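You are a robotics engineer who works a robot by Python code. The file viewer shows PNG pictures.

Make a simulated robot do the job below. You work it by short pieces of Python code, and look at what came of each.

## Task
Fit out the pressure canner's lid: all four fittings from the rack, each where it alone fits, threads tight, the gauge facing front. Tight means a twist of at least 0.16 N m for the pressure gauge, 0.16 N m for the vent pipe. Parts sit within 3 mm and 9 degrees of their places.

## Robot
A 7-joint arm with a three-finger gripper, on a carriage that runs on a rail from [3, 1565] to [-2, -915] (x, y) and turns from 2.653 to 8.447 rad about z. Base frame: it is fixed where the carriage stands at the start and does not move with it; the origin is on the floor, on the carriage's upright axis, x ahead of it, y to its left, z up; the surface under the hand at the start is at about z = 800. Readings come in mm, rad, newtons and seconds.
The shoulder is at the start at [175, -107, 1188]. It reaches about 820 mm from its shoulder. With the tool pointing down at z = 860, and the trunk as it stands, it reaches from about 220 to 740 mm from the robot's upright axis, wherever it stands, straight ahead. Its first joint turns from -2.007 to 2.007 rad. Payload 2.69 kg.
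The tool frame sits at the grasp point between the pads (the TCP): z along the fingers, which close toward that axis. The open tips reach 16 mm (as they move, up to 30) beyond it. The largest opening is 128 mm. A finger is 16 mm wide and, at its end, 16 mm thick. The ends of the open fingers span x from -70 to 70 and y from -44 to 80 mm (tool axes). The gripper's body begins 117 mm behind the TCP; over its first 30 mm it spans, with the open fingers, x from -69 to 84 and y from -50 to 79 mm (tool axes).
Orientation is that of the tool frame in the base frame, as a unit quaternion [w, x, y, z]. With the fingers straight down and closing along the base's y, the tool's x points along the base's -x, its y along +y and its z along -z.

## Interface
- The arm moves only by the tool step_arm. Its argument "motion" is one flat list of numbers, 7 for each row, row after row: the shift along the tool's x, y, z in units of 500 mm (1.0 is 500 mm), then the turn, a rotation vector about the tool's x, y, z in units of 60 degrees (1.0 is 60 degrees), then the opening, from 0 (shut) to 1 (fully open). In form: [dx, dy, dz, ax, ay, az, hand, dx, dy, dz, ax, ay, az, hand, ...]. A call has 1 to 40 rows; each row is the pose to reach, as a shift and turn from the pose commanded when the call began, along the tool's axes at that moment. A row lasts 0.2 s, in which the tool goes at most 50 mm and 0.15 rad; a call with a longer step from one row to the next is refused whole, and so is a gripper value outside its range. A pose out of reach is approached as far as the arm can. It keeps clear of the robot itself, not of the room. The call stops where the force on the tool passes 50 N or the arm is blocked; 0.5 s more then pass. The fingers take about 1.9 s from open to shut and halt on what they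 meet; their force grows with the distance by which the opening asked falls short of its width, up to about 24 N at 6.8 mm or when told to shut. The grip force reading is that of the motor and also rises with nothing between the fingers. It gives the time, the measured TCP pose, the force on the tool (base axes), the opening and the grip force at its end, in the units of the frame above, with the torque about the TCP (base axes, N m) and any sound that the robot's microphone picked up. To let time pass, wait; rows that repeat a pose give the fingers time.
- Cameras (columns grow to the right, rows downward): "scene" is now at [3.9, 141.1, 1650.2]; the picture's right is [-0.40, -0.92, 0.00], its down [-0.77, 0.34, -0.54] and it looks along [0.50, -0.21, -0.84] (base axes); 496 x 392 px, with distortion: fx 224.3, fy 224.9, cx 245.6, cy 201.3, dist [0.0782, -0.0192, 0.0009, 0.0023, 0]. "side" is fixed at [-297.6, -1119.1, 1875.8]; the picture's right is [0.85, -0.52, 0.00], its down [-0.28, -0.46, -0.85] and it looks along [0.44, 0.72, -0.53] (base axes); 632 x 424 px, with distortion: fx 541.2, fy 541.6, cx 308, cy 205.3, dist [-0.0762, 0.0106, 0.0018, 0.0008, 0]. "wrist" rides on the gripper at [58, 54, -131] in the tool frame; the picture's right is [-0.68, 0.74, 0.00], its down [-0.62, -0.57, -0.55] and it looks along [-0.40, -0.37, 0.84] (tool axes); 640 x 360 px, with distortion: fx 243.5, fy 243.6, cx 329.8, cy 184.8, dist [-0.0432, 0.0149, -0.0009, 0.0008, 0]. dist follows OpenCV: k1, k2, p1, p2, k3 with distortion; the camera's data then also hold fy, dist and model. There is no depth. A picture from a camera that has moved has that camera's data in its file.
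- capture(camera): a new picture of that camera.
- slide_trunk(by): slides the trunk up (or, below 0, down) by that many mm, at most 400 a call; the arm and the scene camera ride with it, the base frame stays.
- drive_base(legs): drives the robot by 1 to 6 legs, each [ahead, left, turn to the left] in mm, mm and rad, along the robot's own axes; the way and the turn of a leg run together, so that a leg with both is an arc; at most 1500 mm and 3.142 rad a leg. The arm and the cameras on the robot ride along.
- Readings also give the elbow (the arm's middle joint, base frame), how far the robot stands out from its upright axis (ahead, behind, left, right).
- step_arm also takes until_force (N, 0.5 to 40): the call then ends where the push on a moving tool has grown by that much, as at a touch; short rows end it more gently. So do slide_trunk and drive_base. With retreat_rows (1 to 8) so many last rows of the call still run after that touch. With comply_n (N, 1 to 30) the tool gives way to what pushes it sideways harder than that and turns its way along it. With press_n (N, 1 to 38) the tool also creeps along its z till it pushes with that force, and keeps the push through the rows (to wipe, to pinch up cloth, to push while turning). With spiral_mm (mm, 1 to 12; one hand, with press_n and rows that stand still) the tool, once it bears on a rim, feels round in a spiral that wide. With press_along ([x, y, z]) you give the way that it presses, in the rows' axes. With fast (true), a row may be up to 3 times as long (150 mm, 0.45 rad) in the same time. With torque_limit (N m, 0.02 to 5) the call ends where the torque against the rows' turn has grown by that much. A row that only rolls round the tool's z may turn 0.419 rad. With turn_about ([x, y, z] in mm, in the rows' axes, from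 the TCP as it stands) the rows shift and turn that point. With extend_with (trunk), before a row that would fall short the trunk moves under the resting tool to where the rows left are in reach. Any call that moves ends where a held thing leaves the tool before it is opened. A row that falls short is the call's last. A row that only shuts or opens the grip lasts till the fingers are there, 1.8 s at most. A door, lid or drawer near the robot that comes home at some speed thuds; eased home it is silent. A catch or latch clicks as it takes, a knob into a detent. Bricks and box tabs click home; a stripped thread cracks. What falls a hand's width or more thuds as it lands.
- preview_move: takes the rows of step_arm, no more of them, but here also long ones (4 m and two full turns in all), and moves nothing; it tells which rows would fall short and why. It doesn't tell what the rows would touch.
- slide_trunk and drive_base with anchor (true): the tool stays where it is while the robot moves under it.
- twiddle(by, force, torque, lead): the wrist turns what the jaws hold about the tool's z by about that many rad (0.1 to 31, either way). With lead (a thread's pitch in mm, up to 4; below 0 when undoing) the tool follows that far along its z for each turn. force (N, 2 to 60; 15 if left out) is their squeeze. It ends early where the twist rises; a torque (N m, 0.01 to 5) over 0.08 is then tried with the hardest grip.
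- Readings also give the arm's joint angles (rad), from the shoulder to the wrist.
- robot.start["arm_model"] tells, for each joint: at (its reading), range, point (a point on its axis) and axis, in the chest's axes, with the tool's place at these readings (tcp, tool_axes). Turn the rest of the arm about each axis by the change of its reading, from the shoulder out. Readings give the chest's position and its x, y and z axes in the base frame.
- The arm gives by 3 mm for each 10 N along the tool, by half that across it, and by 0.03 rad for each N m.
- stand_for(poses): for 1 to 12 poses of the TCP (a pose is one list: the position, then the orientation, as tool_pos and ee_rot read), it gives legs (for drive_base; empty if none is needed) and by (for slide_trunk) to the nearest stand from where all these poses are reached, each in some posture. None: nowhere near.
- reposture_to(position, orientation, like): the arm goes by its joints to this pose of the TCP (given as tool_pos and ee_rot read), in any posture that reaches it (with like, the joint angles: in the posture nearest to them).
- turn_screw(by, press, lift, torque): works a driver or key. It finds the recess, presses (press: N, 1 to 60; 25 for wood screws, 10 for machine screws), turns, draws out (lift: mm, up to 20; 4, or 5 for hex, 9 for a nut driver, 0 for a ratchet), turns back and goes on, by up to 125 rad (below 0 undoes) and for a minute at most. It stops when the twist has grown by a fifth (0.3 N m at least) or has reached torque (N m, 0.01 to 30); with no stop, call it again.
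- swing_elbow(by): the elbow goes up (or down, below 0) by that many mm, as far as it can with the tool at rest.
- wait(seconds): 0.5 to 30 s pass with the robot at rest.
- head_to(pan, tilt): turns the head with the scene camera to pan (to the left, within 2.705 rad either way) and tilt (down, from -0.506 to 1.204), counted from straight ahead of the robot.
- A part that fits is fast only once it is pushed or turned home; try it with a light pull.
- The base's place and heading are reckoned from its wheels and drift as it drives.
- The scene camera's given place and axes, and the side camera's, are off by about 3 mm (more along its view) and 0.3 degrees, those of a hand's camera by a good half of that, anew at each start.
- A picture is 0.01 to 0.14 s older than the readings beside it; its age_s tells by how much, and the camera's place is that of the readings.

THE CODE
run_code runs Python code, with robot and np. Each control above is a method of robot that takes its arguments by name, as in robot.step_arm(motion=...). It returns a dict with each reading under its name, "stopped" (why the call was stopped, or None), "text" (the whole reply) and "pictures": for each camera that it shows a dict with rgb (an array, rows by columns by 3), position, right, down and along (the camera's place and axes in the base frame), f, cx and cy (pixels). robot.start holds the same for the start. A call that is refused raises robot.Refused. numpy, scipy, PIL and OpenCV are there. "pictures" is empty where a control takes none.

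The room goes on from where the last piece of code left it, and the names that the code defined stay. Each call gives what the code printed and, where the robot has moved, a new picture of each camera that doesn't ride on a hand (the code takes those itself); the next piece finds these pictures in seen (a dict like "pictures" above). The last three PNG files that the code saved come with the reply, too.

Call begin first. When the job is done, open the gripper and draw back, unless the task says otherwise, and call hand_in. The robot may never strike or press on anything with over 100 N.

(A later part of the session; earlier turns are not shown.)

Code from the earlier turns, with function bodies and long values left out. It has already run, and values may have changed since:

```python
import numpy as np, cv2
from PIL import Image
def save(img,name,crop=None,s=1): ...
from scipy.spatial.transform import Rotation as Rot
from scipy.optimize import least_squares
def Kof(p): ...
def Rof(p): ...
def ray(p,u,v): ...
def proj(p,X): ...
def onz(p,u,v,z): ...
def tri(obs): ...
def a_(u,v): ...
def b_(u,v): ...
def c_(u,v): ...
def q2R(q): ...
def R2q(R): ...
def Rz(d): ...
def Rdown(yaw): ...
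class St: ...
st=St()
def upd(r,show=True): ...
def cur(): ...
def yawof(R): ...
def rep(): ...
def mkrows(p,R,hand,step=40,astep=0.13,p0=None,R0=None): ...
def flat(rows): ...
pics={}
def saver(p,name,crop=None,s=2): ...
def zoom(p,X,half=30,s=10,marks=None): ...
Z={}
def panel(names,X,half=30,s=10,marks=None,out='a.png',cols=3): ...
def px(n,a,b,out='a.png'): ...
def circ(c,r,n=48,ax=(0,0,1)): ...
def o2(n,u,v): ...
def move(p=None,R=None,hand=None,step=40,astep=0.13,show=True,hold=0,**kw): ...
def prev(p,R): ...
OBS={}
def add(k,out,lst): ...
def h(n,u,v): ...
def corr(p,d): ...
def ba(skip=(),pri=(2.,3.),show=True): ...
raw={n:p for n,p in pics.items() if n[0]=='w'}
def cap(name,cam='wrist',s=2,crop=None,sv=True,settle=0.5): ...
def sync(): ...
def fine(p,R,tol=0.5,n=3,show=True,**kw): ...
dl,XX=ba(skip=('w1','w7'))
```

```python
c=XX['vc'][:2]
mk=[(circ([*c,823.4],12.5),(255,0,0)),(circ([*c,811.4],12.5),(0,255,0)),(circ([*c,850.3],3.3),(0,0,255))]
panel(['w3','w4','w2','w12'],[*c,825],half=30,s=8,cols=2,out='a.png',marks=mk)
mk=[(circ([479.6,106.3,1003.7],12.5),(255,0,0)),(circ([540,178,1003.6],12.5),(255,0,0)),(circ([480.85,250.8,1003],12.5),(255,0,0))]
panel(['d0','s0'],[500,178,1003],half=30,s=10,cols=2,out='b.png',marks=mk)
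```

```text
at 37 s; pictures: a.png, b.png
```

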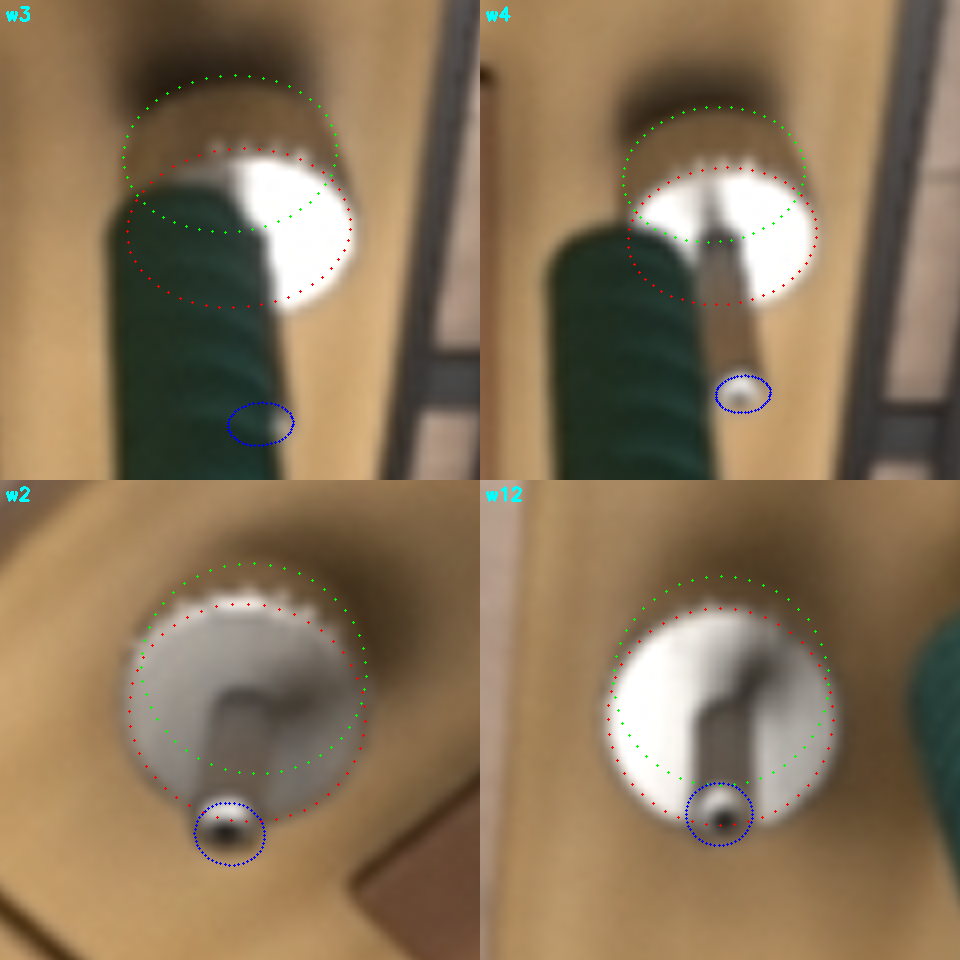

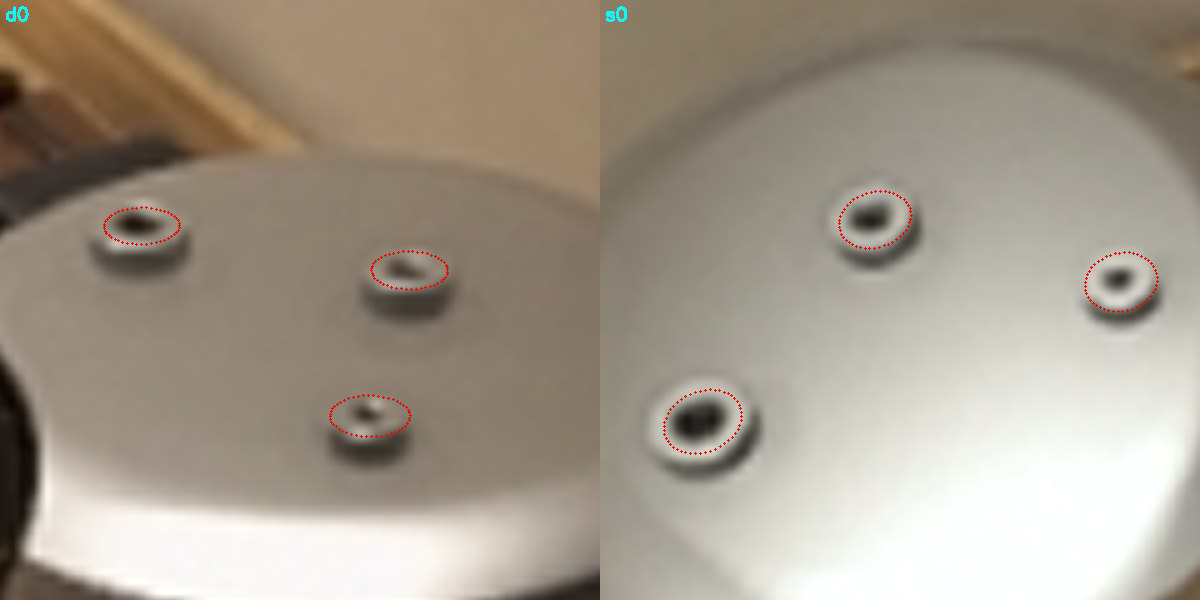

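```python
move([328,-208.2,865],Rdown(-40),hand=0.33,step=10)
move([328,-208.2,837],Rdown(-40),hand=0.33,step=4,until_force=3)
p=cap('w13',sv=False);rep()
def toolpt(p,X):
    pp,R=p['tcp']; return pp+np.atleast_2d(X)@R.T
pp=p['tcp'][0]
mk=[(circ([*pp[:2],823.4],13),(255,0,0)),(circ([*pp[:2],850.3],3.3),(0,0,255))]
panel(['w13'],[*c,830],half=70,s=7,out='a.png',marks=mk)
```

```text
t 38.2 pos [ 325.8 -210.   864.6] yaw -39.9 zax [    0.     0. -1000.] F [0.5, -0.4, 0.2] T [0.0, -0.03, -0.01] op 41.6 gf 0.2 j [1.51, -1.314, 0.74, 2.367, -0.061, 0.044, 0.541]  
   err [-2.2 -1.8 -0.4] [0. 0. 2.]
t 40.8 pos [ 326.2 -210.   837.1] yaw -39.9 zax [    0.     0. -1000.] F [-0.2, 0.1, 0.8] T [-0.02, -0.03, 0.0] op 41.6 gf 0.2 j [1.614, -1.426, 0.855, 2.267, -0.103, 0.021, 0.602]  
   err [-1.8 -1.8  0.1] [0. 0. 2.]
t 41.3 pos [ 326.2 -209.8  837.1] yaw -39.9 zax [    0.     0. -1000.] F [-0.4, -0.2, 0.7] T [-0.03, -0.04, 0.01] op 41.6 gf 0.0 j [1.614, -1.428, 0.857, 2.267, -0.105, 0.023, 0.602]
at 41 s; pictures: scene, side, a.png
```

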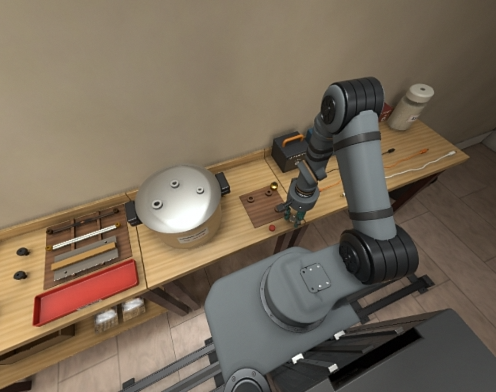

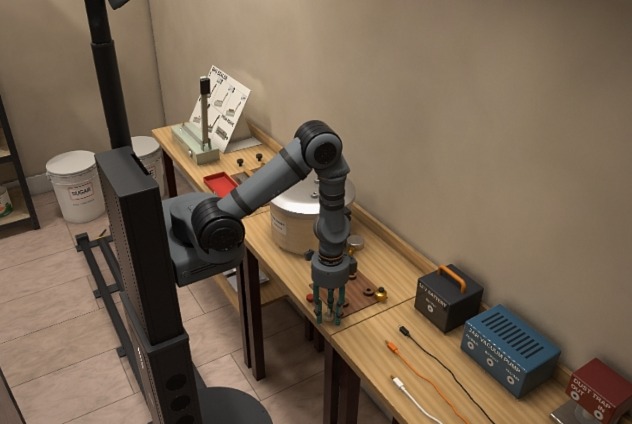

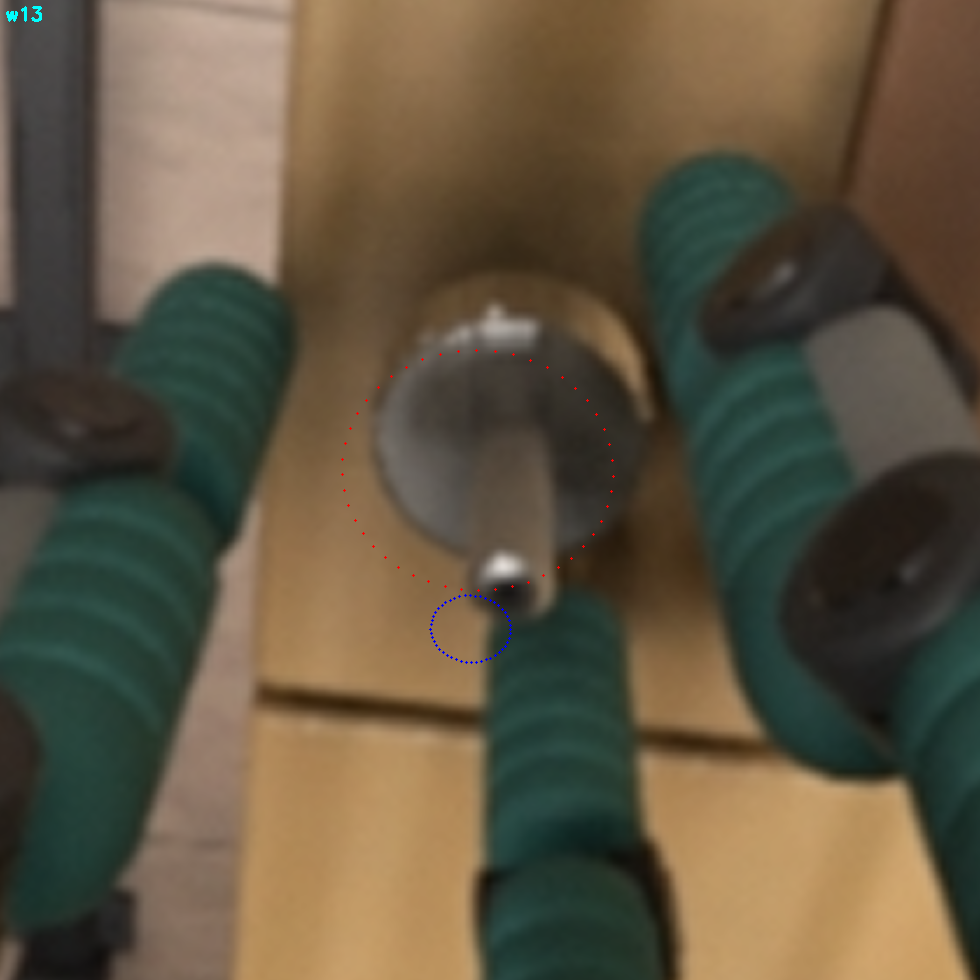

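```python
print(onz(*px('w13',510,435),823.4)-pp,onz(*px('w13',508,590),850.3)-pp)
def fingermk(p,zs=(0,12,24),op=None,rad=8):
    op=p['op'] if op is None else op
    out=[]
    for z,col in zip(zs,[(255,0,0),(255,255,0),(255,0,255)]):
        for a in (90,210,330):
            cc=np.array([np.cos(np.radians(a)),np.sin(np.radians(a)),0])*(op/2+rad)+[0,0,z]
            out.append((toolpt(p,circ(cc,rad)),col))
    return out
panel(['w13'],[*c,830],half=70,s=7,out='a.png',marks=fingermk(p))
p=pics['w8'];panel(['w8'],toolpt(p,[0,0,10])[0],half=150,s=4,out='b.png',marks=fingermk(p,(-12,0,12)))
```

```text
[  2.56   4.66 -13.7 ] [ 2.6  4.2 13.2]
Traceback (most recent call last):
  File "code20", line 12, in <module>
    p=pics['w8'];panel(['w8'],toolpt(p,[0,0,10])[0],half=150,s=4,out='b.png',marks=fingermk(p,(-12,0,12)))
                                                                                   ~~~~~~~~^^^^^^^^^^^^^^
  File "code20", line 4, in fingermk
    op=p['op'] if op is None else op
       ~^^^^^^
KeyError: 'op'
at 41 s; pictures: a.png
```

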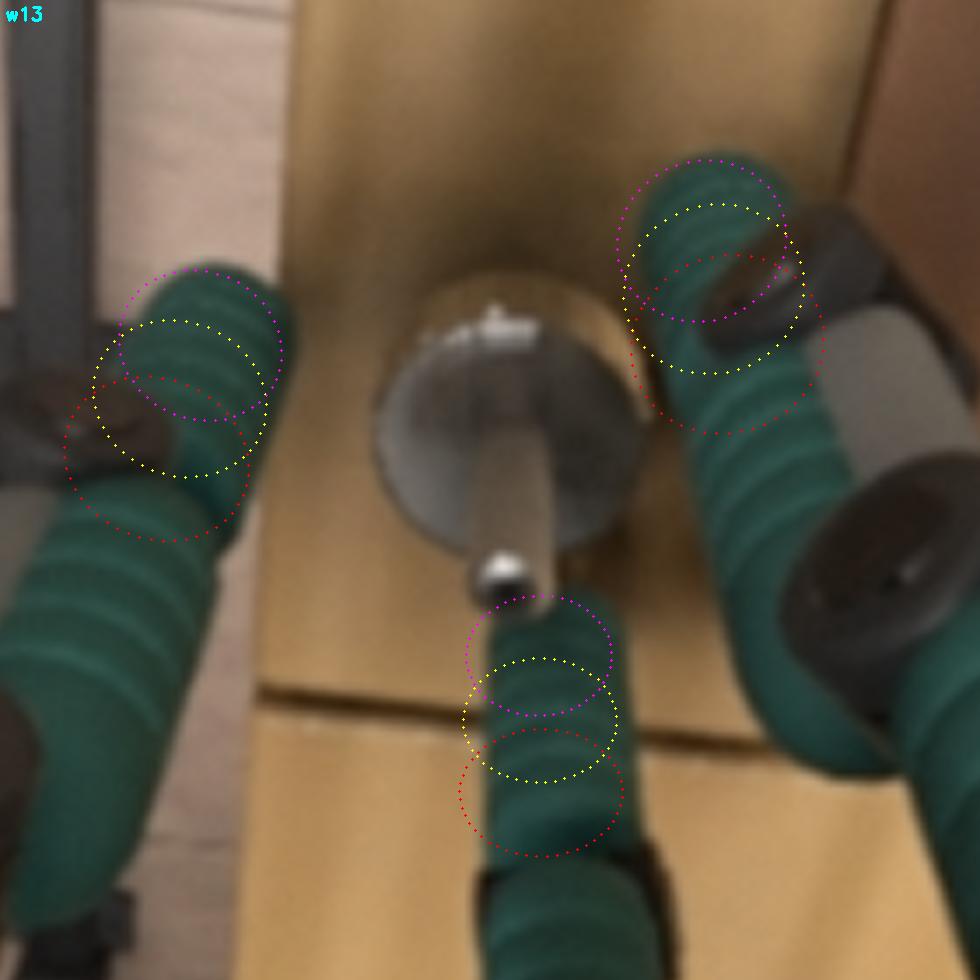

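```python
from scipy.ndimage import map_coordinates
raw['w8']['op']=127.9
def toolcam(n):
    p=raw[n];pp,R=p['tcp'];q=dict(p)
    q['position']=R.T@(np.array(p['position'])-pp)
    for k in ('right','down','along'): q[k]=R.T@np.array(p[k])
    return q
for n in ['w8','w9','w10','w11','w12','w13']:
    q=toolcam(n);print(n,q['position'],q['right']*100,q['down']*100,q['along']*100)
TC=toolcam('w13')
def tealness(img):
    f=img.astype(float);return (f[...,1]-f[...,0])/(f.sum(2)/3+10)
def sil(cam,cc,z,side,rad=8):
    v=cc-cam['position'][:2];L=np.linalg.norm(v);v/=L;n=np.array([-v[1],v[0]])
    s=rad/L;pt=cc+rad*(side*n*np.sqrt(1-s*s)-v*s)
    return np.array([*pt,z])
E=[]
tipz={'w8':16,'w9':28,'w10':30,'w11':29,'w13':29.5}
ims=[]
for n,tz in tipz.items():
    f=raw[n]['rgb'].astype(float);T=f[...,1]-f[...,0];op=raw[n]['op'];vis=cv2.resize(raw[n]['rgb'],None,fx=3,fy=3,interpolation=cv2.INTER_CUBIC)
    for a in (90,210,330):
        cc=np.array([np.cos(np.radians(a)),np.sin(np.radians(a))])*(op/2+8)
        for side in (-1,1):
            for z in np.arange(tz-20,tz-7,2.):
                u=proj(TC,sil(TC,cc,z,side))[0];u2=proj(TC,sil(TC,cc,z+1,side))[0];uc=proj(TC,[*cc,z])[0]
                t=(u2-u)/np.linalg.norm(u2-u);nn=np.array([-t[1],t[0]]);nn*=np.sign(nn@(u-uc))
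                s=np.arange(-6,6.01,.25);pr=map_coordinates(T,[u[1]+s*nn[1],u[0]+s*nn[0]],order=1)
                hi=pr[:6].mean();lo=pr[-6:].mean()
                if hi<10 or lo>-12: continue
                k=np.argmax(pr<(hi+lo)/2);ss=s[k-1]+.25*(pr[k-1]-(hi+lo)/2)/(pr[k-1]-pr[k])
                e=u+ss*nn;E.append((n,op,a,side,z,e))
                cv2.circle(vis,(int(e[0]*3+1),int(e[1]*3+1)),1,(255,0,0),-1)
    ims.append(vis[180:780,500:1400])
Image.fromarray(np.vstack([np.hstack(ims[:2]),np.hstack(ims[2:4])])).save('a.png')
def resf(x,det=False):
    cam=corr(TC,x[:6]);o=[]
    for n,op,a,side,z,e in E:
        cc=np.array([np.cos(np.radians(a)),np.sin(np.radians(a))])*(op/2+8+x[7])
        p0,d=ray(cam,*e);d2=d[:2]/np.linalg.norm(d[:2]);v=cc-p0[:2]
        o.append((abs(d2[0]*v[1]-d2[1]*v[0])-8-x[6])/0.3)
    return np.r_[o,x[:3]/2,x[3:6]/3,x[6]/1,x[7]/1]
s=least_squares(resf,np.zeros(8),loss='soft_l1');print(len(E),s.x,np.sqrt(np.diag(np.linalg.inv(s.jac.T@s.jac))),np.std(s.fun)*.3)
dF=s.x[:6];print(corr(TC,dF)['position'],corr(TC,dl)['position'])
```

```text
w8 [  59.46   54.   -130.4 ] [-67.58  73.71  -0.03] [-61.66 -56.56 -54.77] [-40.39 -36.99  83.67]
w9 [  59.91   51.31 -130.12] [-67.63  73.66  -0.2 ] [-61.53 -56.64 -54.82] [-40.5  -36.95  83.63]
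w10 [  60.2    52.58 -131.22] [-67.64  73.65  -0.33] [-61.47 -56.71 -54.81] [-40.56 -36.87  83.64]
w11 [  60.75   52.93 -132.16] [-67.54  73.76   0.24] [-61.7  -56.33 -54.95] [-40.4  -37.25  83.54]
w12 [  56.81   53.65 -130.5 ] [-67.64  73.65   0.08] [-61.57 -56.48 -54.96] [-40.42 -37.22  83.55]
w13 [  57.82   55.94 -129.6 ] [-67.58  73.71   0.07] [-61.58 -56.41 -55.01] [-40.51 -37.21  83.51]
132 [-0.1   2.4   1.17  0.22  2.3  -4.55 -0.39  0.53] [0.53 1.58 2.3  2.96 3.17 2.03 0.04 0.12] 0.16608873793505433
[  55.93   54.08 -129.94] [  54.57   55.3  -131.14]
at 41 s; pictures: a.png
```

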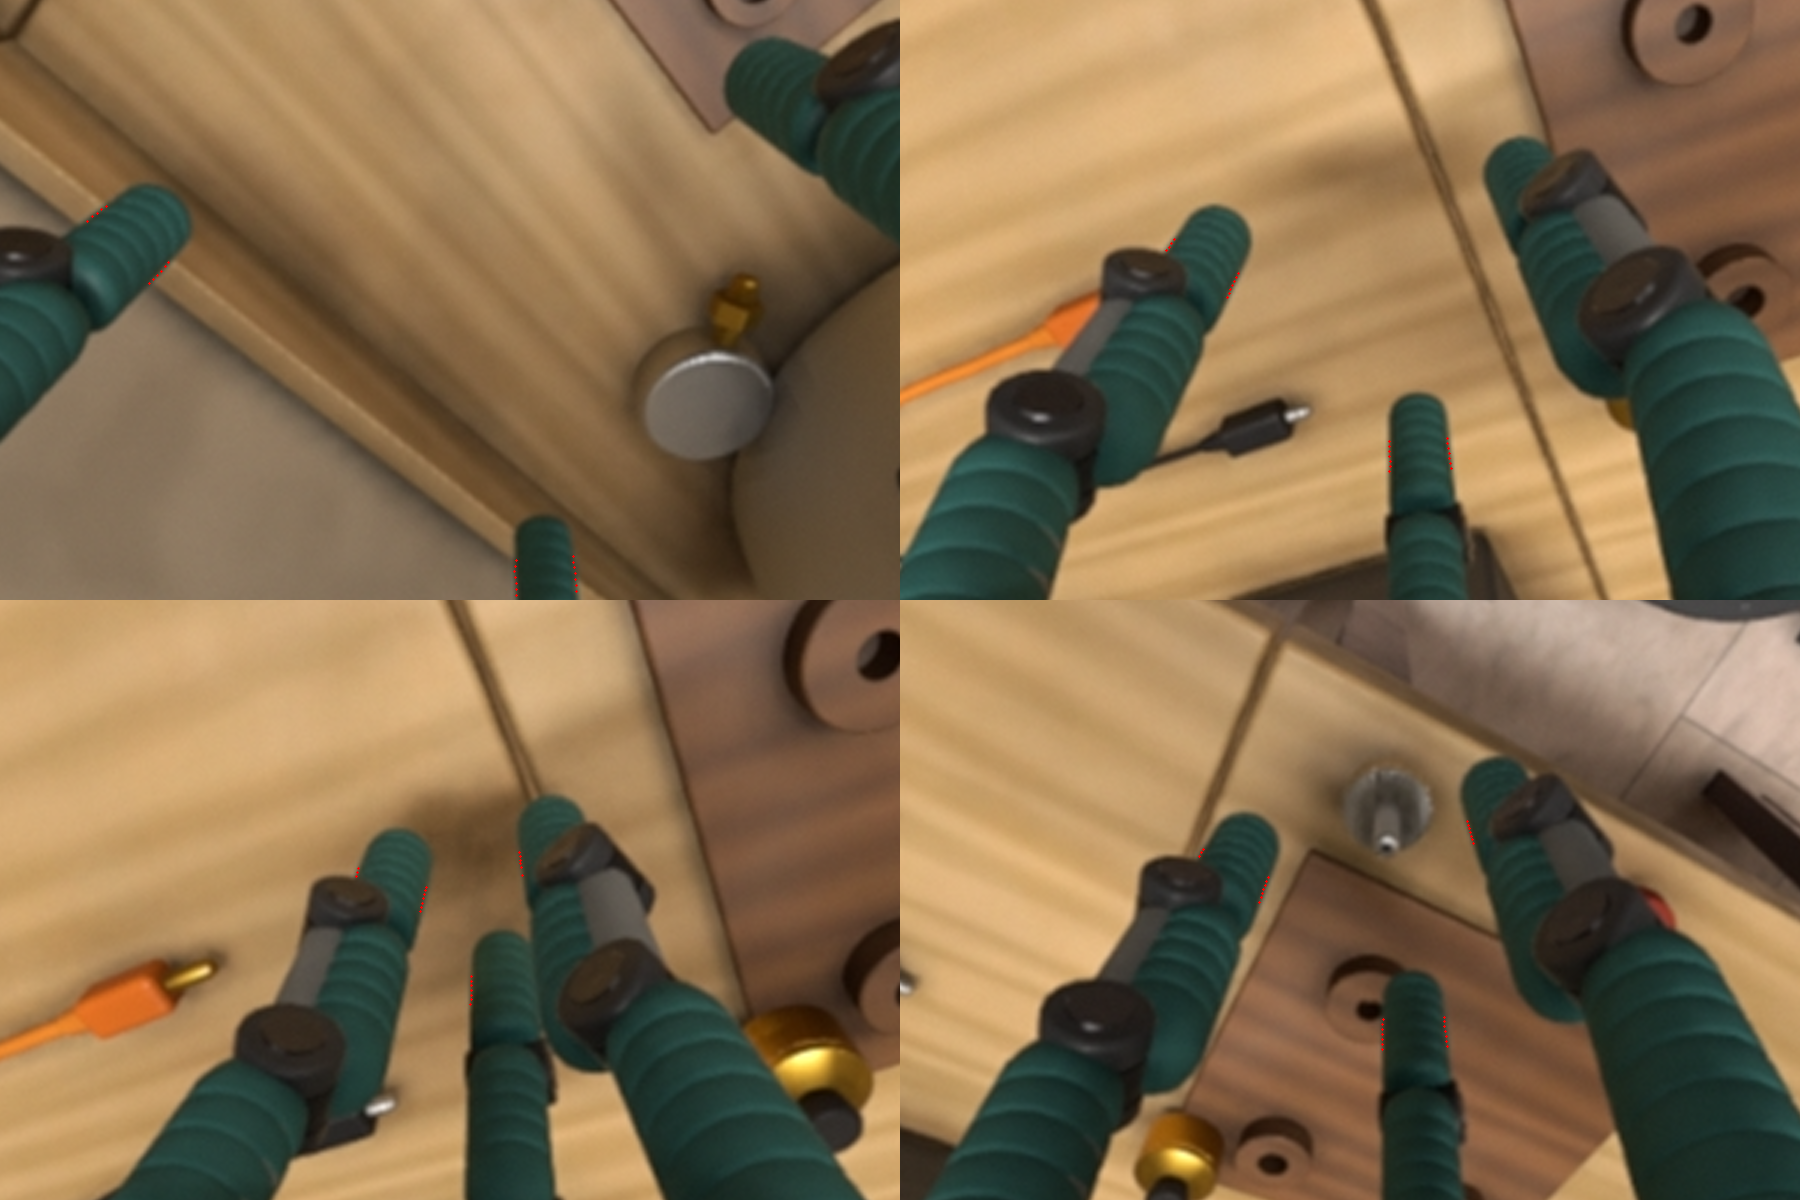

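```python
raw['w0']['tcp']=(np.array(robot.start['tool_pos']),q2R(robot.start['ee_rot']))
A=[];b=[]
for n,p in raw.items():
    pp,R=p['tcp'];d=np.array(p['position'])-pp
    print(n,pp,'yaw %.0f'%yawof(R),d-R@[58,54,-131],p['age_s'])
r=robot.capture(camera='wrist');print(r['text']);print(r['pictures']['wrist']['position'],raw['w13']['position'])
```

```text
w1 [ 429.4 -159.5  999.6] yaw -0 [-1.31  0.58 -1.  ] 0.082
w2 [ 329.7 -191.5  880.9] yaw -0 [-0.8  -1.15 -0.05] 0.106
w3 [ 350.  -290.3  848.3] yaw 132 [ 0.82 -0.81 -1.03] 0.098
w4 [ 359.1 -315.6  881.3] yaw 132 [ 0.98 -1.4  -1.82] 0.095
w0 [ 467.8 -158.7 1205.8] yaw 0 [-1.54 -1.2   0.02] 0.084
w5 [ 441.4 -199.5  988.6] yaw 60 [-1.63 -0.92 -0.09] 0.108
w6 [ 521.2 -139.5  988.6] yaw 60 [ 0.04 -1.45 -0.32] 0.105
w7 [ 591.3 -109.3  956.4] yaw 90 [-0.63 -0.82 -0.55] 0.1
w8 [ 591.8 -108.7  957. ] yaw 90 [-0.01 -1.46 -0.6 ] 0.083
w9 [ 412.4 -271.6  898.7] yaw 20 [-0.9  -3.18 -0.89] 0.088
w10 [ 413.6 -271.5  848.3] yaw 20 [-1.6  -2.08  0.21] 0.086
w11 [ 325.9 -207.1  898.3] yaw 70 [ 0.06 -2.96  1.16] 0.111
w12 [ 326.  -208.   900.3] yaw -40 [ 0.69 -1.03 -0.5 ] 0.09
w13 [ 326.2 -209.8  837.1] yaw -40 [ 1.39  1.37 -1.4 ] 0.101
taken
[ 317.7 -129.8  966.7] [ 317.7 -129.8  966.7]
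at 41 s; pictures: none, as the robot has not moved
```

```python
TCs=[toolcam(n) for n in ['w8','w9','w10','w11','w12','w13','w0']]
TC=dict(TC);TC['position']=np.array([58.,54,-131])
Rm=Rot.from_matrix([Rof(q) for q in TCs]).mean().as_matrix();TC['right'],TC['down'],TC['along']=Rm
def ba2():
    keys=list(OBS);names=sorted({n for k in keys for n,_,_ in OBS[k]})
    X0=[tri([(raw[n],u,v) for n,u,v in OBS[k]])[0] for k in keys]
    nk=len(keys)
    def res(x):
        d=x[:6];o=[];off=x[8+3*nk:].reshape(-1,3);C={}
        for j,n in enumerate(names):
            C[n]=corr(raw[n],d);C[n]['position']=C[n]['position']+off[j]
        for i,k in enumerate(keys):
            for n,u,v in OBS[k]: o+=list((proj(C[n],x[8+3*i:11+3*i])[0]-[u,v])/0.3)
        return np.r_[o,resf(x[:8])*np.r_[np.ones(len(E))*.4,np.ones(8)],off.ravel()/0.6]
    s=least_squares(res,np.r_[np.zeros(8),np.ravel(X0),np.zeros(3*len(names))],loss='soft_l1')
    print(s.x[:8],np.sqrt(np.diag(np.linalg.inv(s.jac.T@s.jac)))[:8])
    XX={k:s.x[8+3*i:11+3*i] for i,k in enumerate(keys)};print(XX)
    print(dict(zip(names,s.x[8+3*nk:].reshape(-1,3))))
    return s.x[:6],XX
dl,XX=ba2()
for n in raw: pics[n]=corr(raw[n],dl)
TCF=corr(TC,dl);print(TCF['position'])
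def tcam(n):
    q=dict(TCF);q['rgb']=raw[n]['rgb'];q['op']=raw[n].get('op');q['tcp']=(np.zeros(3),np.eye(3));pics['t'+n]=q;return 't'+n
n=tcam('w13')
panel([n],[0,0,10],half=70,s=7,out='a.png',marks=fingermk(pics[n])+[(circ([0,0,14],13),(0,255,0))])
```

```text
[ 1.58  1.74  0.83  2.86  3.76 -0.03 -0.45  0.25] [0.27 1.4  2.03 1.61 1.46 1.32 0.09 0.18]
{'r2': array([ 487.79, -179.33,  820.  ]), 'r3': array([ 397.49, -179.07,  819.98]), 'r1': array([487.96, -92.  , 820.16]), 'corner': array([ 358.22, -220.9 ,  805.42]), 'wt': array([ 506.32, -214.61,  840.09]), 'c1': array([526.64, -53.78, 807.57]), 'vt': array([ 327.67, -207.84,  848.96]), 'vc': array([ 327.6 , -207.61,  822.07])}
{'w0': array([ 0.08, -0.06,  0.07]), 'w1': array([ 0.77, -0.92,  1.54]), 'w10': array([-0.12, -1.36, -0.23]), 'w11': array([-0.08,  1.34, -0.11]), 'w12': array([-0.11,  0.08,  0.14]), 'w2': array([ 0.99,  0.19, -0.27]), 'w3': array([-0.15, -0.19, -0.24]), 'w4': array([-1.03,  0.2 , -0.06]), 'w5': array([-0.27, -0.41, -0.03]), 'w6': array([ 0.43,  0.15, -0.11]), 'w8': array([-0.38, -0.  ,  0.04]), 'w9': array([0.13, 0.89, 0.19])}
[  55.52   53.88 -131.26]
at 41 s; pictures: a.png
```

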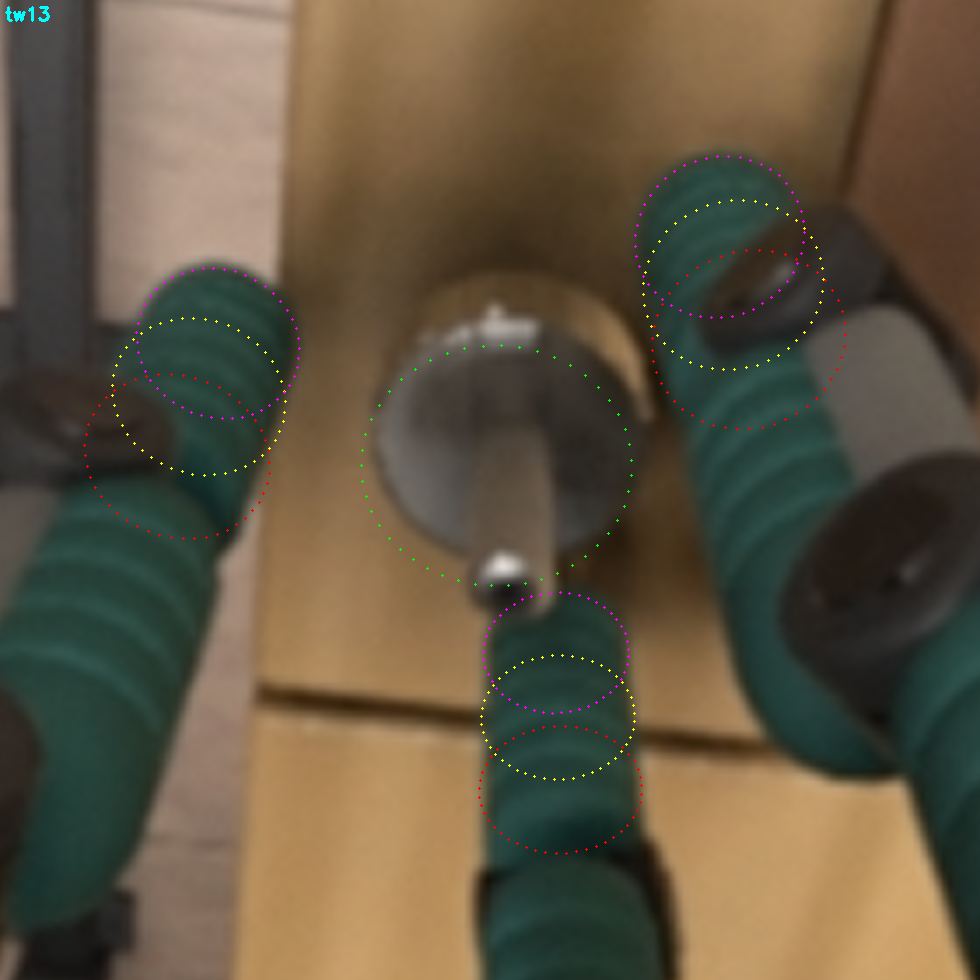

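```python
def vtcp(n):
    p=pics[n];R=Rof(p).T@Rof(TCF);return np.array(p['position'])-R@TCF['position'],R
def shift(d,**kw): return move(st.cmd[0]+np.array(d,float),st.cmd[1],**kw)
pv,Rv=vtcp('w13');print(pv,Rv[:,2])
Z[('a.png','w13')]=Z[('a.png','tw13')]
e1=onz(*px('w13',510,435),822.07)-pv;e2=onz(*px('w13',508,590),848.96)-pv;print(e1,e2)
e=(e1+e2)/2
shift([e[0],e[1],0],step=2)
p=cap('w14',sv=False);rep();pv,Rv=vtcp('w14');print(pv)
mk=[(circ([*pv[:2],822.07],13),(255,0,0)),(circ([*pv[:2],848.96],3.3),(0,0,255))]
panel(['w14'],[*c,830],half=50,s=8,out='a.png',marks=mk)
```

```text
[ 327.52 -208.67  835.84] [-0. -0. -1.]
[  0.82   4.02 -13.77] [ 0.85  3.58 13.12]
t 42.1 pos [ 328.7 -205.2  836.6] yaw -39.9 zax [    0.     0. -1000.] F [0.0, 0.8, -0.8] T [0.02, 0.0, -0.02] op 41.6 gf 0.1 j [1.616, -1.443, 0.855, 2.265, -0.101, 0.024, 0.613]  
   err [-0.14 -0.8  -0.4 ] [0. 0. 2.]
t 42.6 pos [ 328.6 -205.1  836.6] yaw -39.9 zax [    0.     0. -1000.] F [-0.3, -0.8, 0.7] T [0.01, 0.0, -0.02] op 42.2 gf 0.1 j [1.614, -1.443, 0.855, 2.265, -0.099, 0.024, 0.613]  
[ 327.64 -205.72  836.67]
at 43 s; pictures: scene, side, a.png
```

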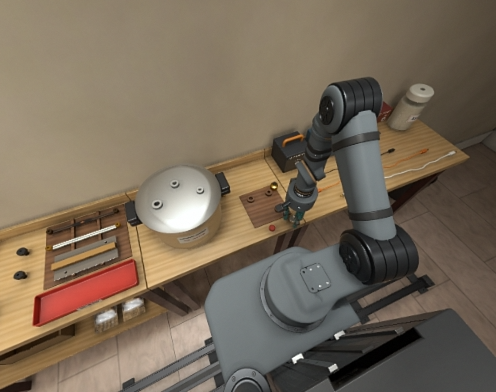

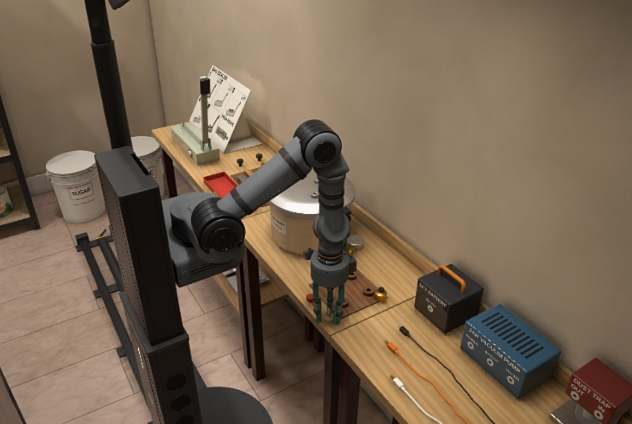

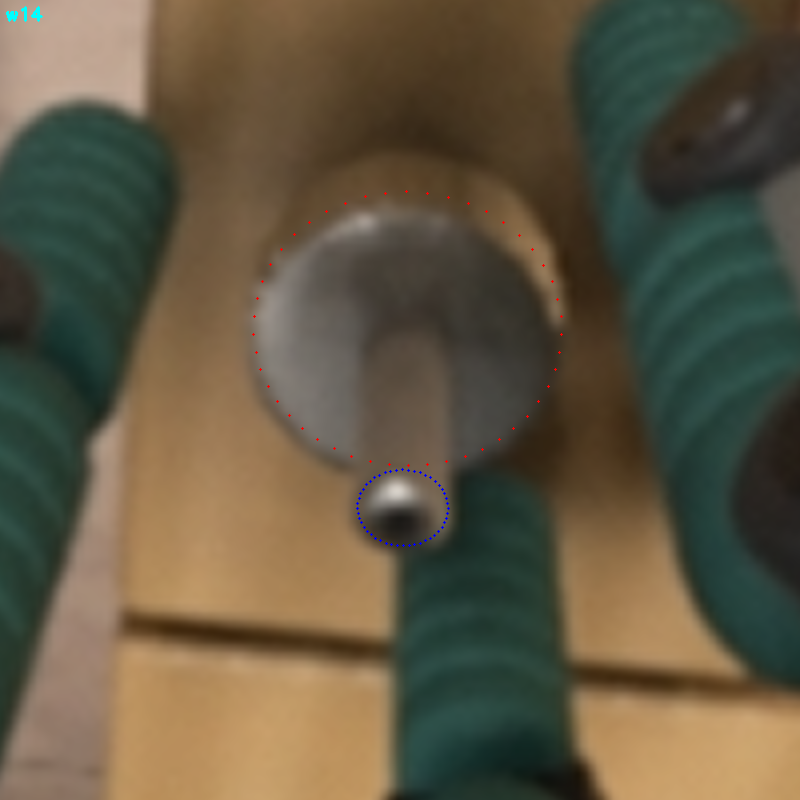

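```python
def grip(vals,show=True):
    rows=[[0,0,0,0,0,0,float(v)] for v in vals];st.hand=float(vals[-1])
    return upd(robot.step_arm(motion=flat(rows)),show)
grip([0.29,0.26,0.23,0.2,0.17,0.14,0.12,0.12])
p=cap('w15',sv=False);rep()
shift([0,0,40],step=8)
p=cap('w16',sv=False);rep()
mk=[(circ([0,0,14.6],13),(255,0,0)),(circ([0,0,14.6-26.9],3.3),(0,0,255))]
panel([tcam('w15'),tcam('w16')],[0,0,10],half=45,s=8,out='a.png',marks=mk)
```

```text
t 44.5 pos [ 328.6 -205.1  836.5] yaw -39.9 zax [    0.     0. -1000.] F [-0.3, 0.6, 1.1] T [0.0, 0.03, 0.0] op 25.7 gf 22.9 j [1.614, -1.443, 0.855, 2.265, -0.099, 0.024, 0.613]  
t 45.0 pos [ 328.6 -205.1  836.5] yaw -39.9 zax [    0.     0. -1000.] F [-0.6, -0.2, -0.4] T [0.03, -0.03, -0.04] op 25.7 gf 22.6 j [1.614, -1.442, 0.855, 2.265, -0.099, 0.023, 0.613]  
t 46.5 pos [ 328.4 -203.9  876.7] yaw -39.9 zax [    0.     0. -1000.] F [-0.8, 0.6, -1.0] T [-0.02, 0.03, 0.02] op 25.7 gf 22.4 j [1.553, -1.381, 0.698, 2.342, -0.051, 0.119, 0.513]  
   err [-0.44  0.5  -0.3 ] [0. 0. 2.]
t 47.0 pos [ 328.3 -204.3  876.5] yaw -39.9 zax [    0.     0. -1000.] F [0.3, -0.1, -0.1] T [0.01, 0.03, 0.02] op 25.7 gf 22.8 j [1.555, -1.379, 0.698, 2.342, -0.049, 0.119, 0.51]
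at 47 s; pictures: scene, side, a.png
```

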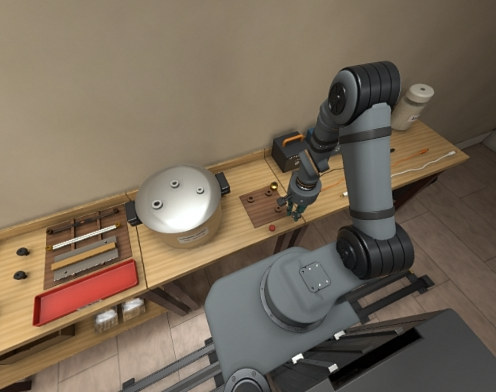

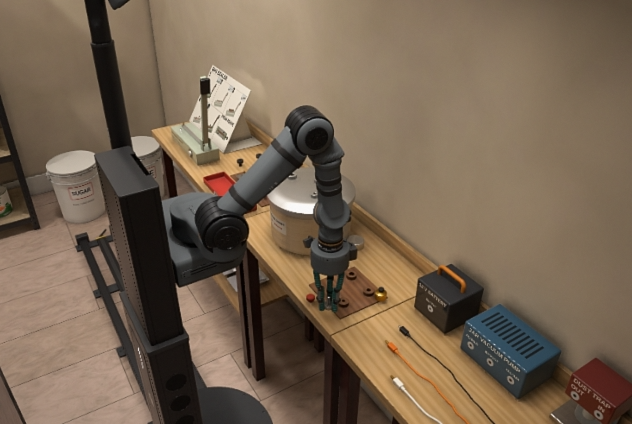

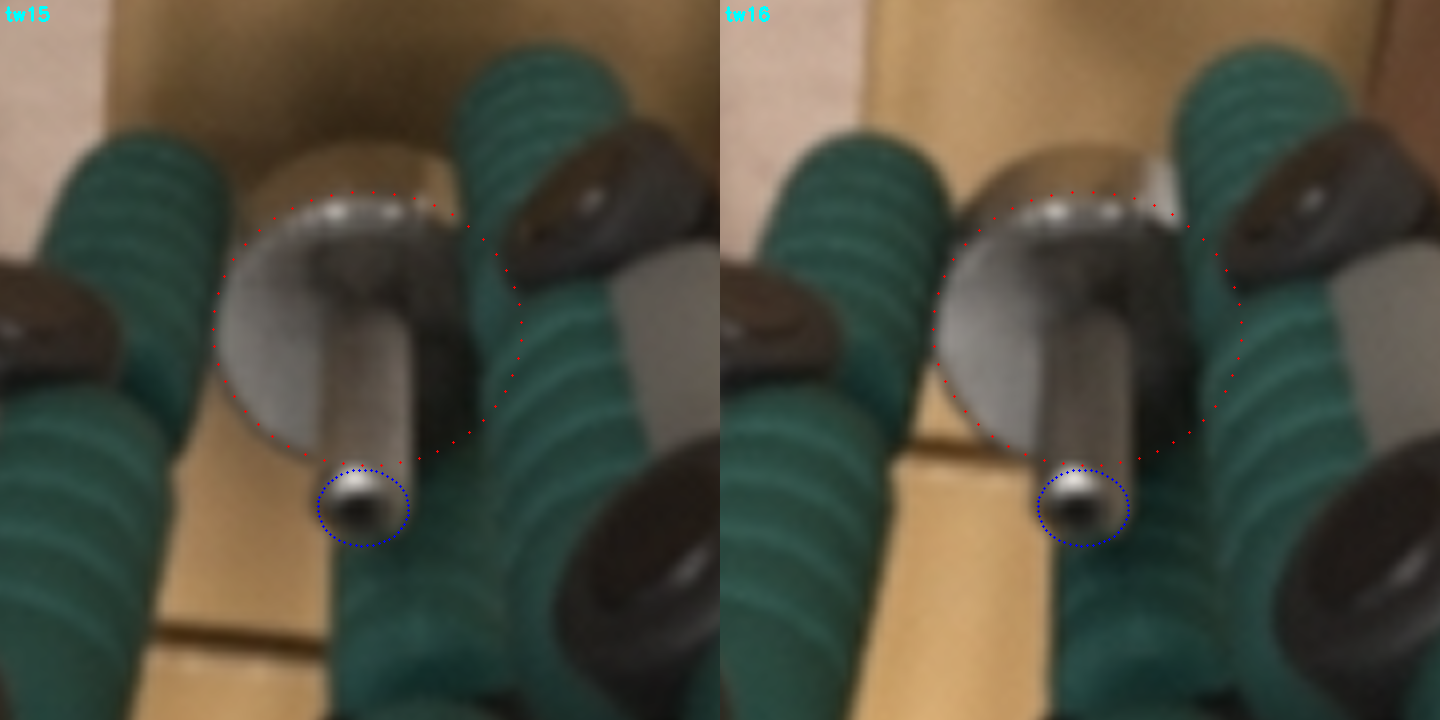

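```python
move([360,-190,1000],Rdown(-20))
move([400,-120,1100],Rdown(0))
move([500,150,1110],Rdown(0))
cap('l1');rep()
move([520,150,1090],Rdown(100))
cap('l2');rep()
move([500,140,1090],Rdown(-100),astep=0.145)
cap('l3');rep()
```

```text
t 48.3 pos [ 358.8 -188.7 1000.7] yaw -19.7 zax [   -0.    -2. -1000.] F [0.0, 0.7, -0.4] T [0.03, 0.01, 0.02] op 25.7 gf 22.9 j [1.491, -1.382, 0.323, 2.201, -0.188, 0.714, 0.054]  
   err [-1.2  1.3  0.7] [-2.  0.  5.]
t 49.6 pos [ 400.5 -118.9 1100.8] yaw 0.0 zax [    0.    -2. -1000.] F [-0.6, 0.7, -1.1] T [0.01, 0.0, -0.01] op 25.7 gf 23.2 j [1.246, -1.351, 0.131, 1.97, -0.339, 1.22, -0.232]  
   err [0.5 1.1 0.8] [-2.  0.  0.]
t 51.7 pos [ 499.1  150.4 1109.9] yaw 0.3 zax [    0.    -2. -1000.] F [0.5, -0.1, -0.5] T [0.0, -0.03, 0.01] op 25.7 gf 23.0 j [0.592, -1.248, 0.45, 1.435, -0.436, 1.496, 0.218]  
   err [-0.9  0.4 -0.1] [-2.  0.  6.]
t 52.2 pos [ 498.8  150.  1110.1] yaw 0.3 zax [    0.    -2. -1000.] F [-0.9, 0.2, -1.2] T [-0.03, 0.0, 0.02] op 25.7 gf 22.9 j [0.593, -1.25, 0.45, 1.436, -0.435, 1.492, 0.218]  
t 55.3 pos [ 517.7  150.3 1089.8] yaw 100.2 zax [   -2.     1. -1000.] F [-0.7, 0.0, 0.1] T [0.03, 0.01, -0.01] op 25.7 gf 22.8 j [0.576, -1.199, 0.518, 1.419, -0.407, 1.428, -1.538]  
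   err [-2.3  0.3 -0.2] [1. 2. 4.]
t 55.8 pos [ 517.6  150.6 1089.9] yaw 100.1 zax [   -2.     1. -1000.] F [0.2, -0.5, 0.6] T [0.01, 0.02, 0.0] op 25.7 gf 23.2 j [0.576, -1.201, 0.518, 1.419, -0.407, 1.428, -1.534]  
t 58.3 pos [ 505.6  146.2 1089.8] yaw -174.0 zax [   -2.     2. -1000.] F [0.4, 0.4, -0.2] T [-0.03, 0.02, 0.0] op 25.7 gf 23.0 j [0.569, -1.199, 0.468, 1.492, -0.396, 1.398, -3.012]  
   err [ 5.6  6.2 -0.2] [    0.     3. -1292.]
t 58.8 pos [ 505.8  146.4 1089.9] yaw -174.2 zax [   -2.     2. -1000.] F [-0.7, -0.6, -1.8] T [0.02, -0.01, 0.03] op 25.7 gf 22.8 j [0.569, -1.199, 0.468, 1.492, -0.396, 1.398, -3.011]
at 59 s; pictures: scene, side, l1.png, l2.png, l3.png
```

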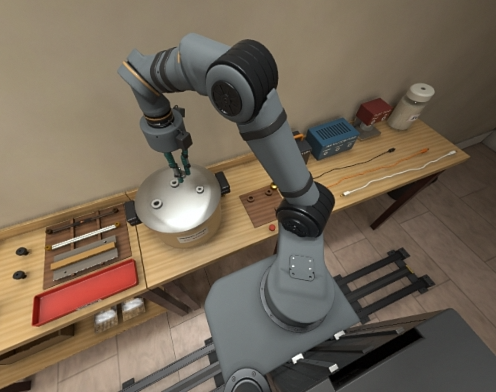

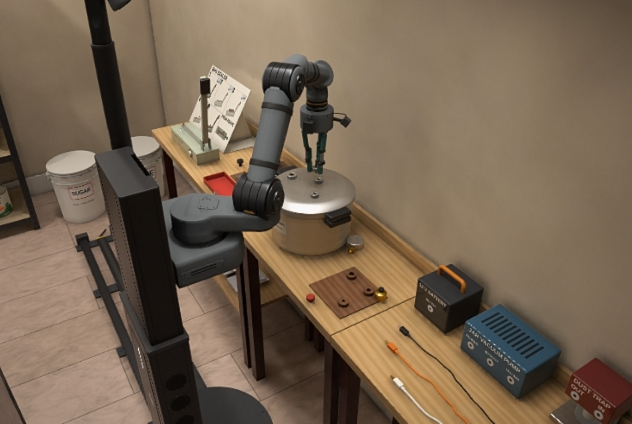

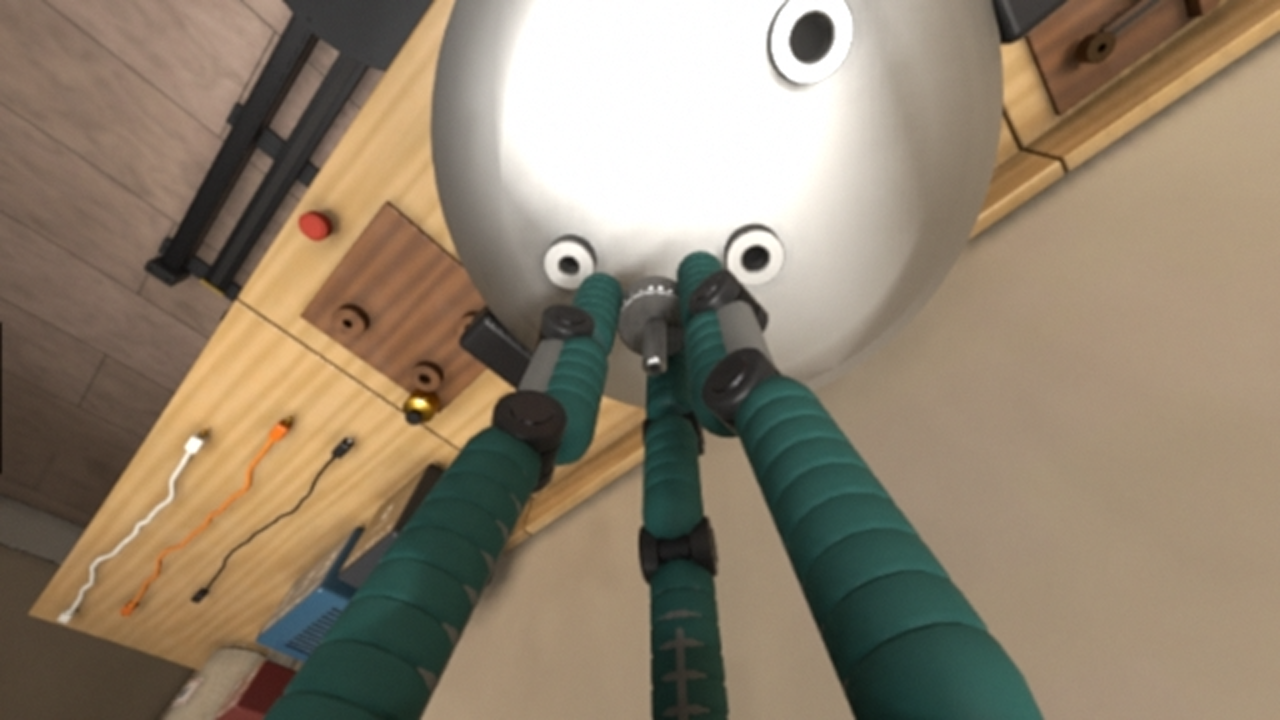

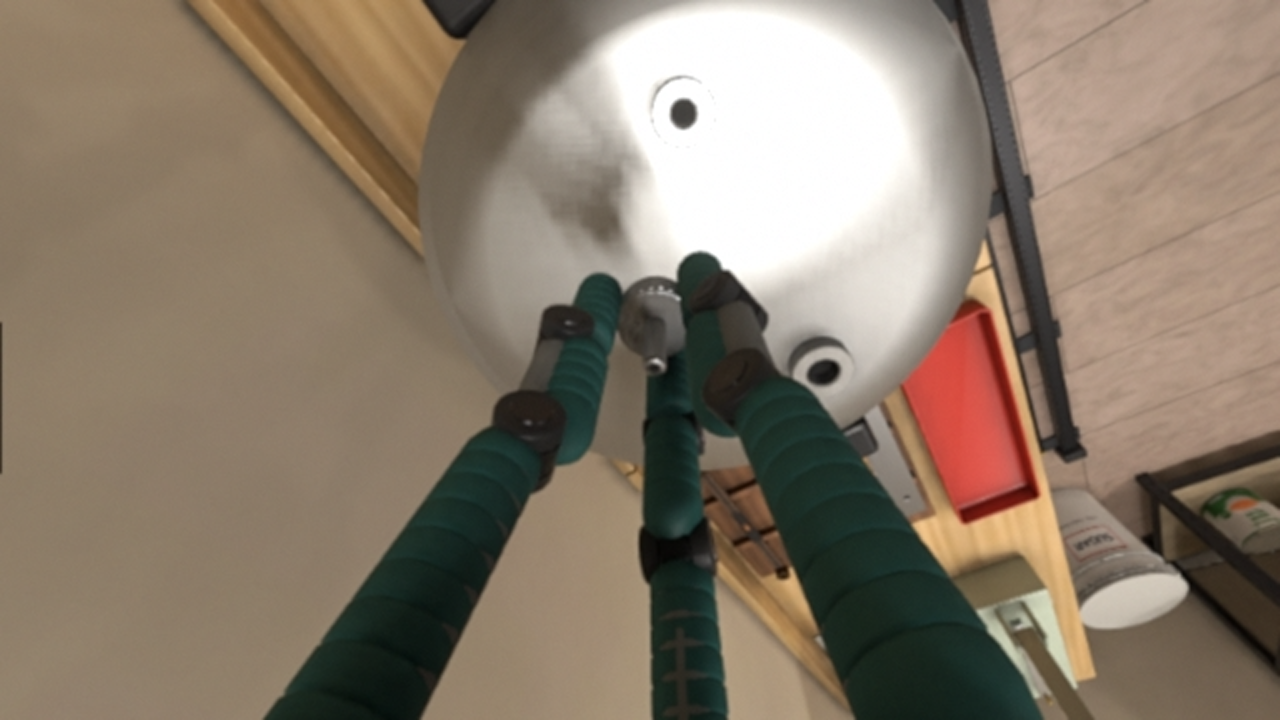

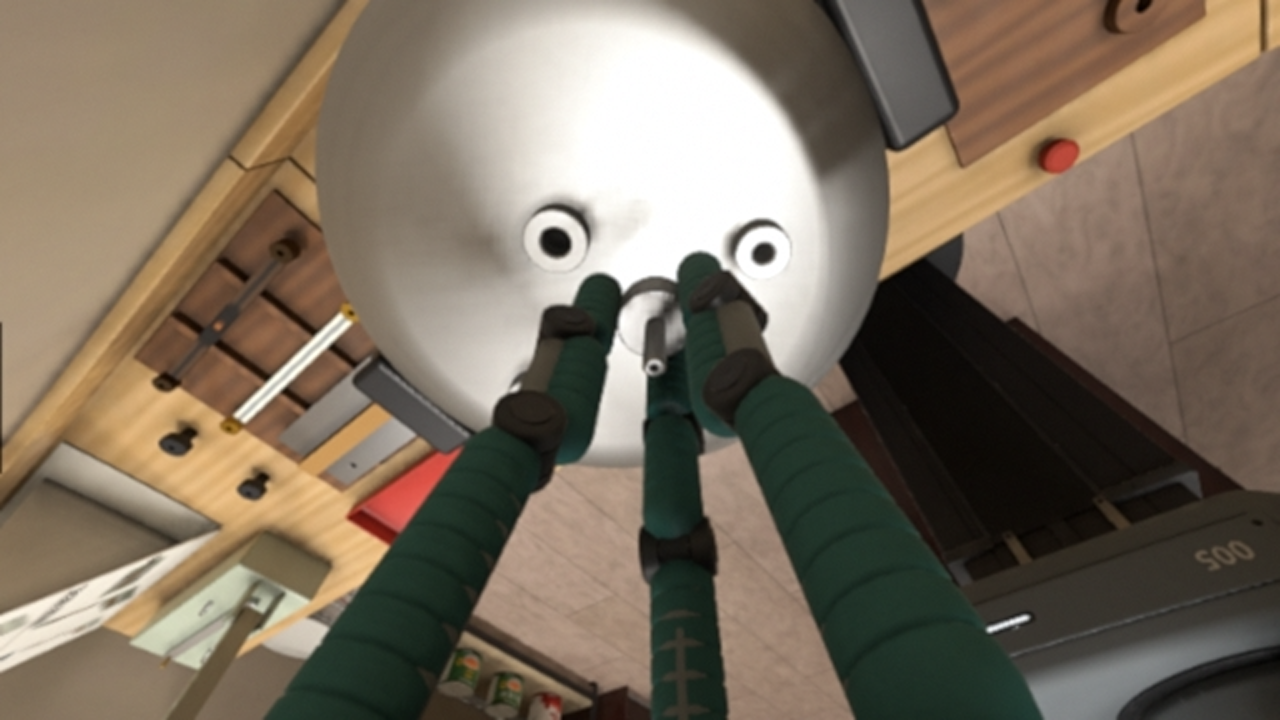

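```python
def hole(n,X,z=None,half=14,show=False):
    p=pics[n];u,v=proj(p,X)[0];g=p['rgb'].astype(float).mean(2)
    g8=cv2.resize(g,None,fx=8,fy=8,interpolation=cv2.INTER_CUBIC)
    # darkest seed near prediction
    x0,y0=int(u),int(v);w=cv2.GaussianBlur(g,(0,0),1.5)[y0-5:y0+6,x0-5:x0+6];k=np.unravel_index(w.argmin(),w.shape);u,v=x0-5+k[1],y0-5+k[0]
    for it in range(2):
        pts=[]
        for a in np.linspace(0,2*np.pi,48,endpoint=False):
            s=np.arange(0,half+6,.2);pr=map_coordinates(g,[v+s*np.sin(a),u+s*np.cos(a)],order=1)
            lo=pr[:8].mean();k=np.argmax(pr>lo+60)
            if k==0: continue
            hi=pr[k:k+15].max();lo=pr[max(0,k-15):k].min();k=np.argmax(pr>(hi+lo)/2)
            pts.append((u+s[k]*np.cos(a),v+s[k]*np.sin(a)))
        pts=np.array(pts);u,v=pts.mean(0)
    z=X[2] if z is None else z
    W=np.array([onz(p,a,b,z)[:2] for a,b in pts])
    s=least_squares(lambda x:np.linalg.norm(W-x[:2],axis=1)-x[2],np.r_[W.mean(0),5],loss='cauchy',f_scale=.3)
    C=np.r_[s.x[:2],z];uv=proj(p,C)[0]
    return C,s.x[2],(p,*uv),np.median(abs(s.fun))
H={}
for k,X,ns in [('vent',[480,106,1006],['l1','l2','l3']),('gauge',[540,178,1006],['l1','l3']),('plug',[481,251,1006],['l1','l2'])]:
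    o=[hole(n,X) for n in ns]
    for q in o: print(k,q[0],q[1],q[3])
    H[k],e=tri([q[2] for q in o]);print(k,H[k],e)
```

```text
vent [ 477.22  104.75 1006.  ] 5.187140520874514 0.10560429104269087
vent [ 477.7   106.64 1006.  ] 5.311289885804234 0.054973435492617906
vent [ 477.2   107.38 1006.  ] 5.278958340080018 0.04197897891943292
vent [ 477.54  106.49 1008.28] [1.02 0.16 0.98]
gauge [ 538.09  177.3  1006.  ] 7.061791107772323 0.07926447585137719
gauge [ 537.85  179.87 1006.  ] 7.143299158674565 0.04511100635600185
gauge [ 537.66  178.18 1008.6 ] [0.86 0.86]
plug [ 477.78  250.21 1006.  ] 8.902934239453801 0.06934060070092318
plug [ 478.13  251.83 1006.  ] 8.642439579325544 0.1129202980223134
plug [ 477.76  249.83 1008.41] [0.36 0.36]
at 59 s; pictures: none, as the robot has not moved
```

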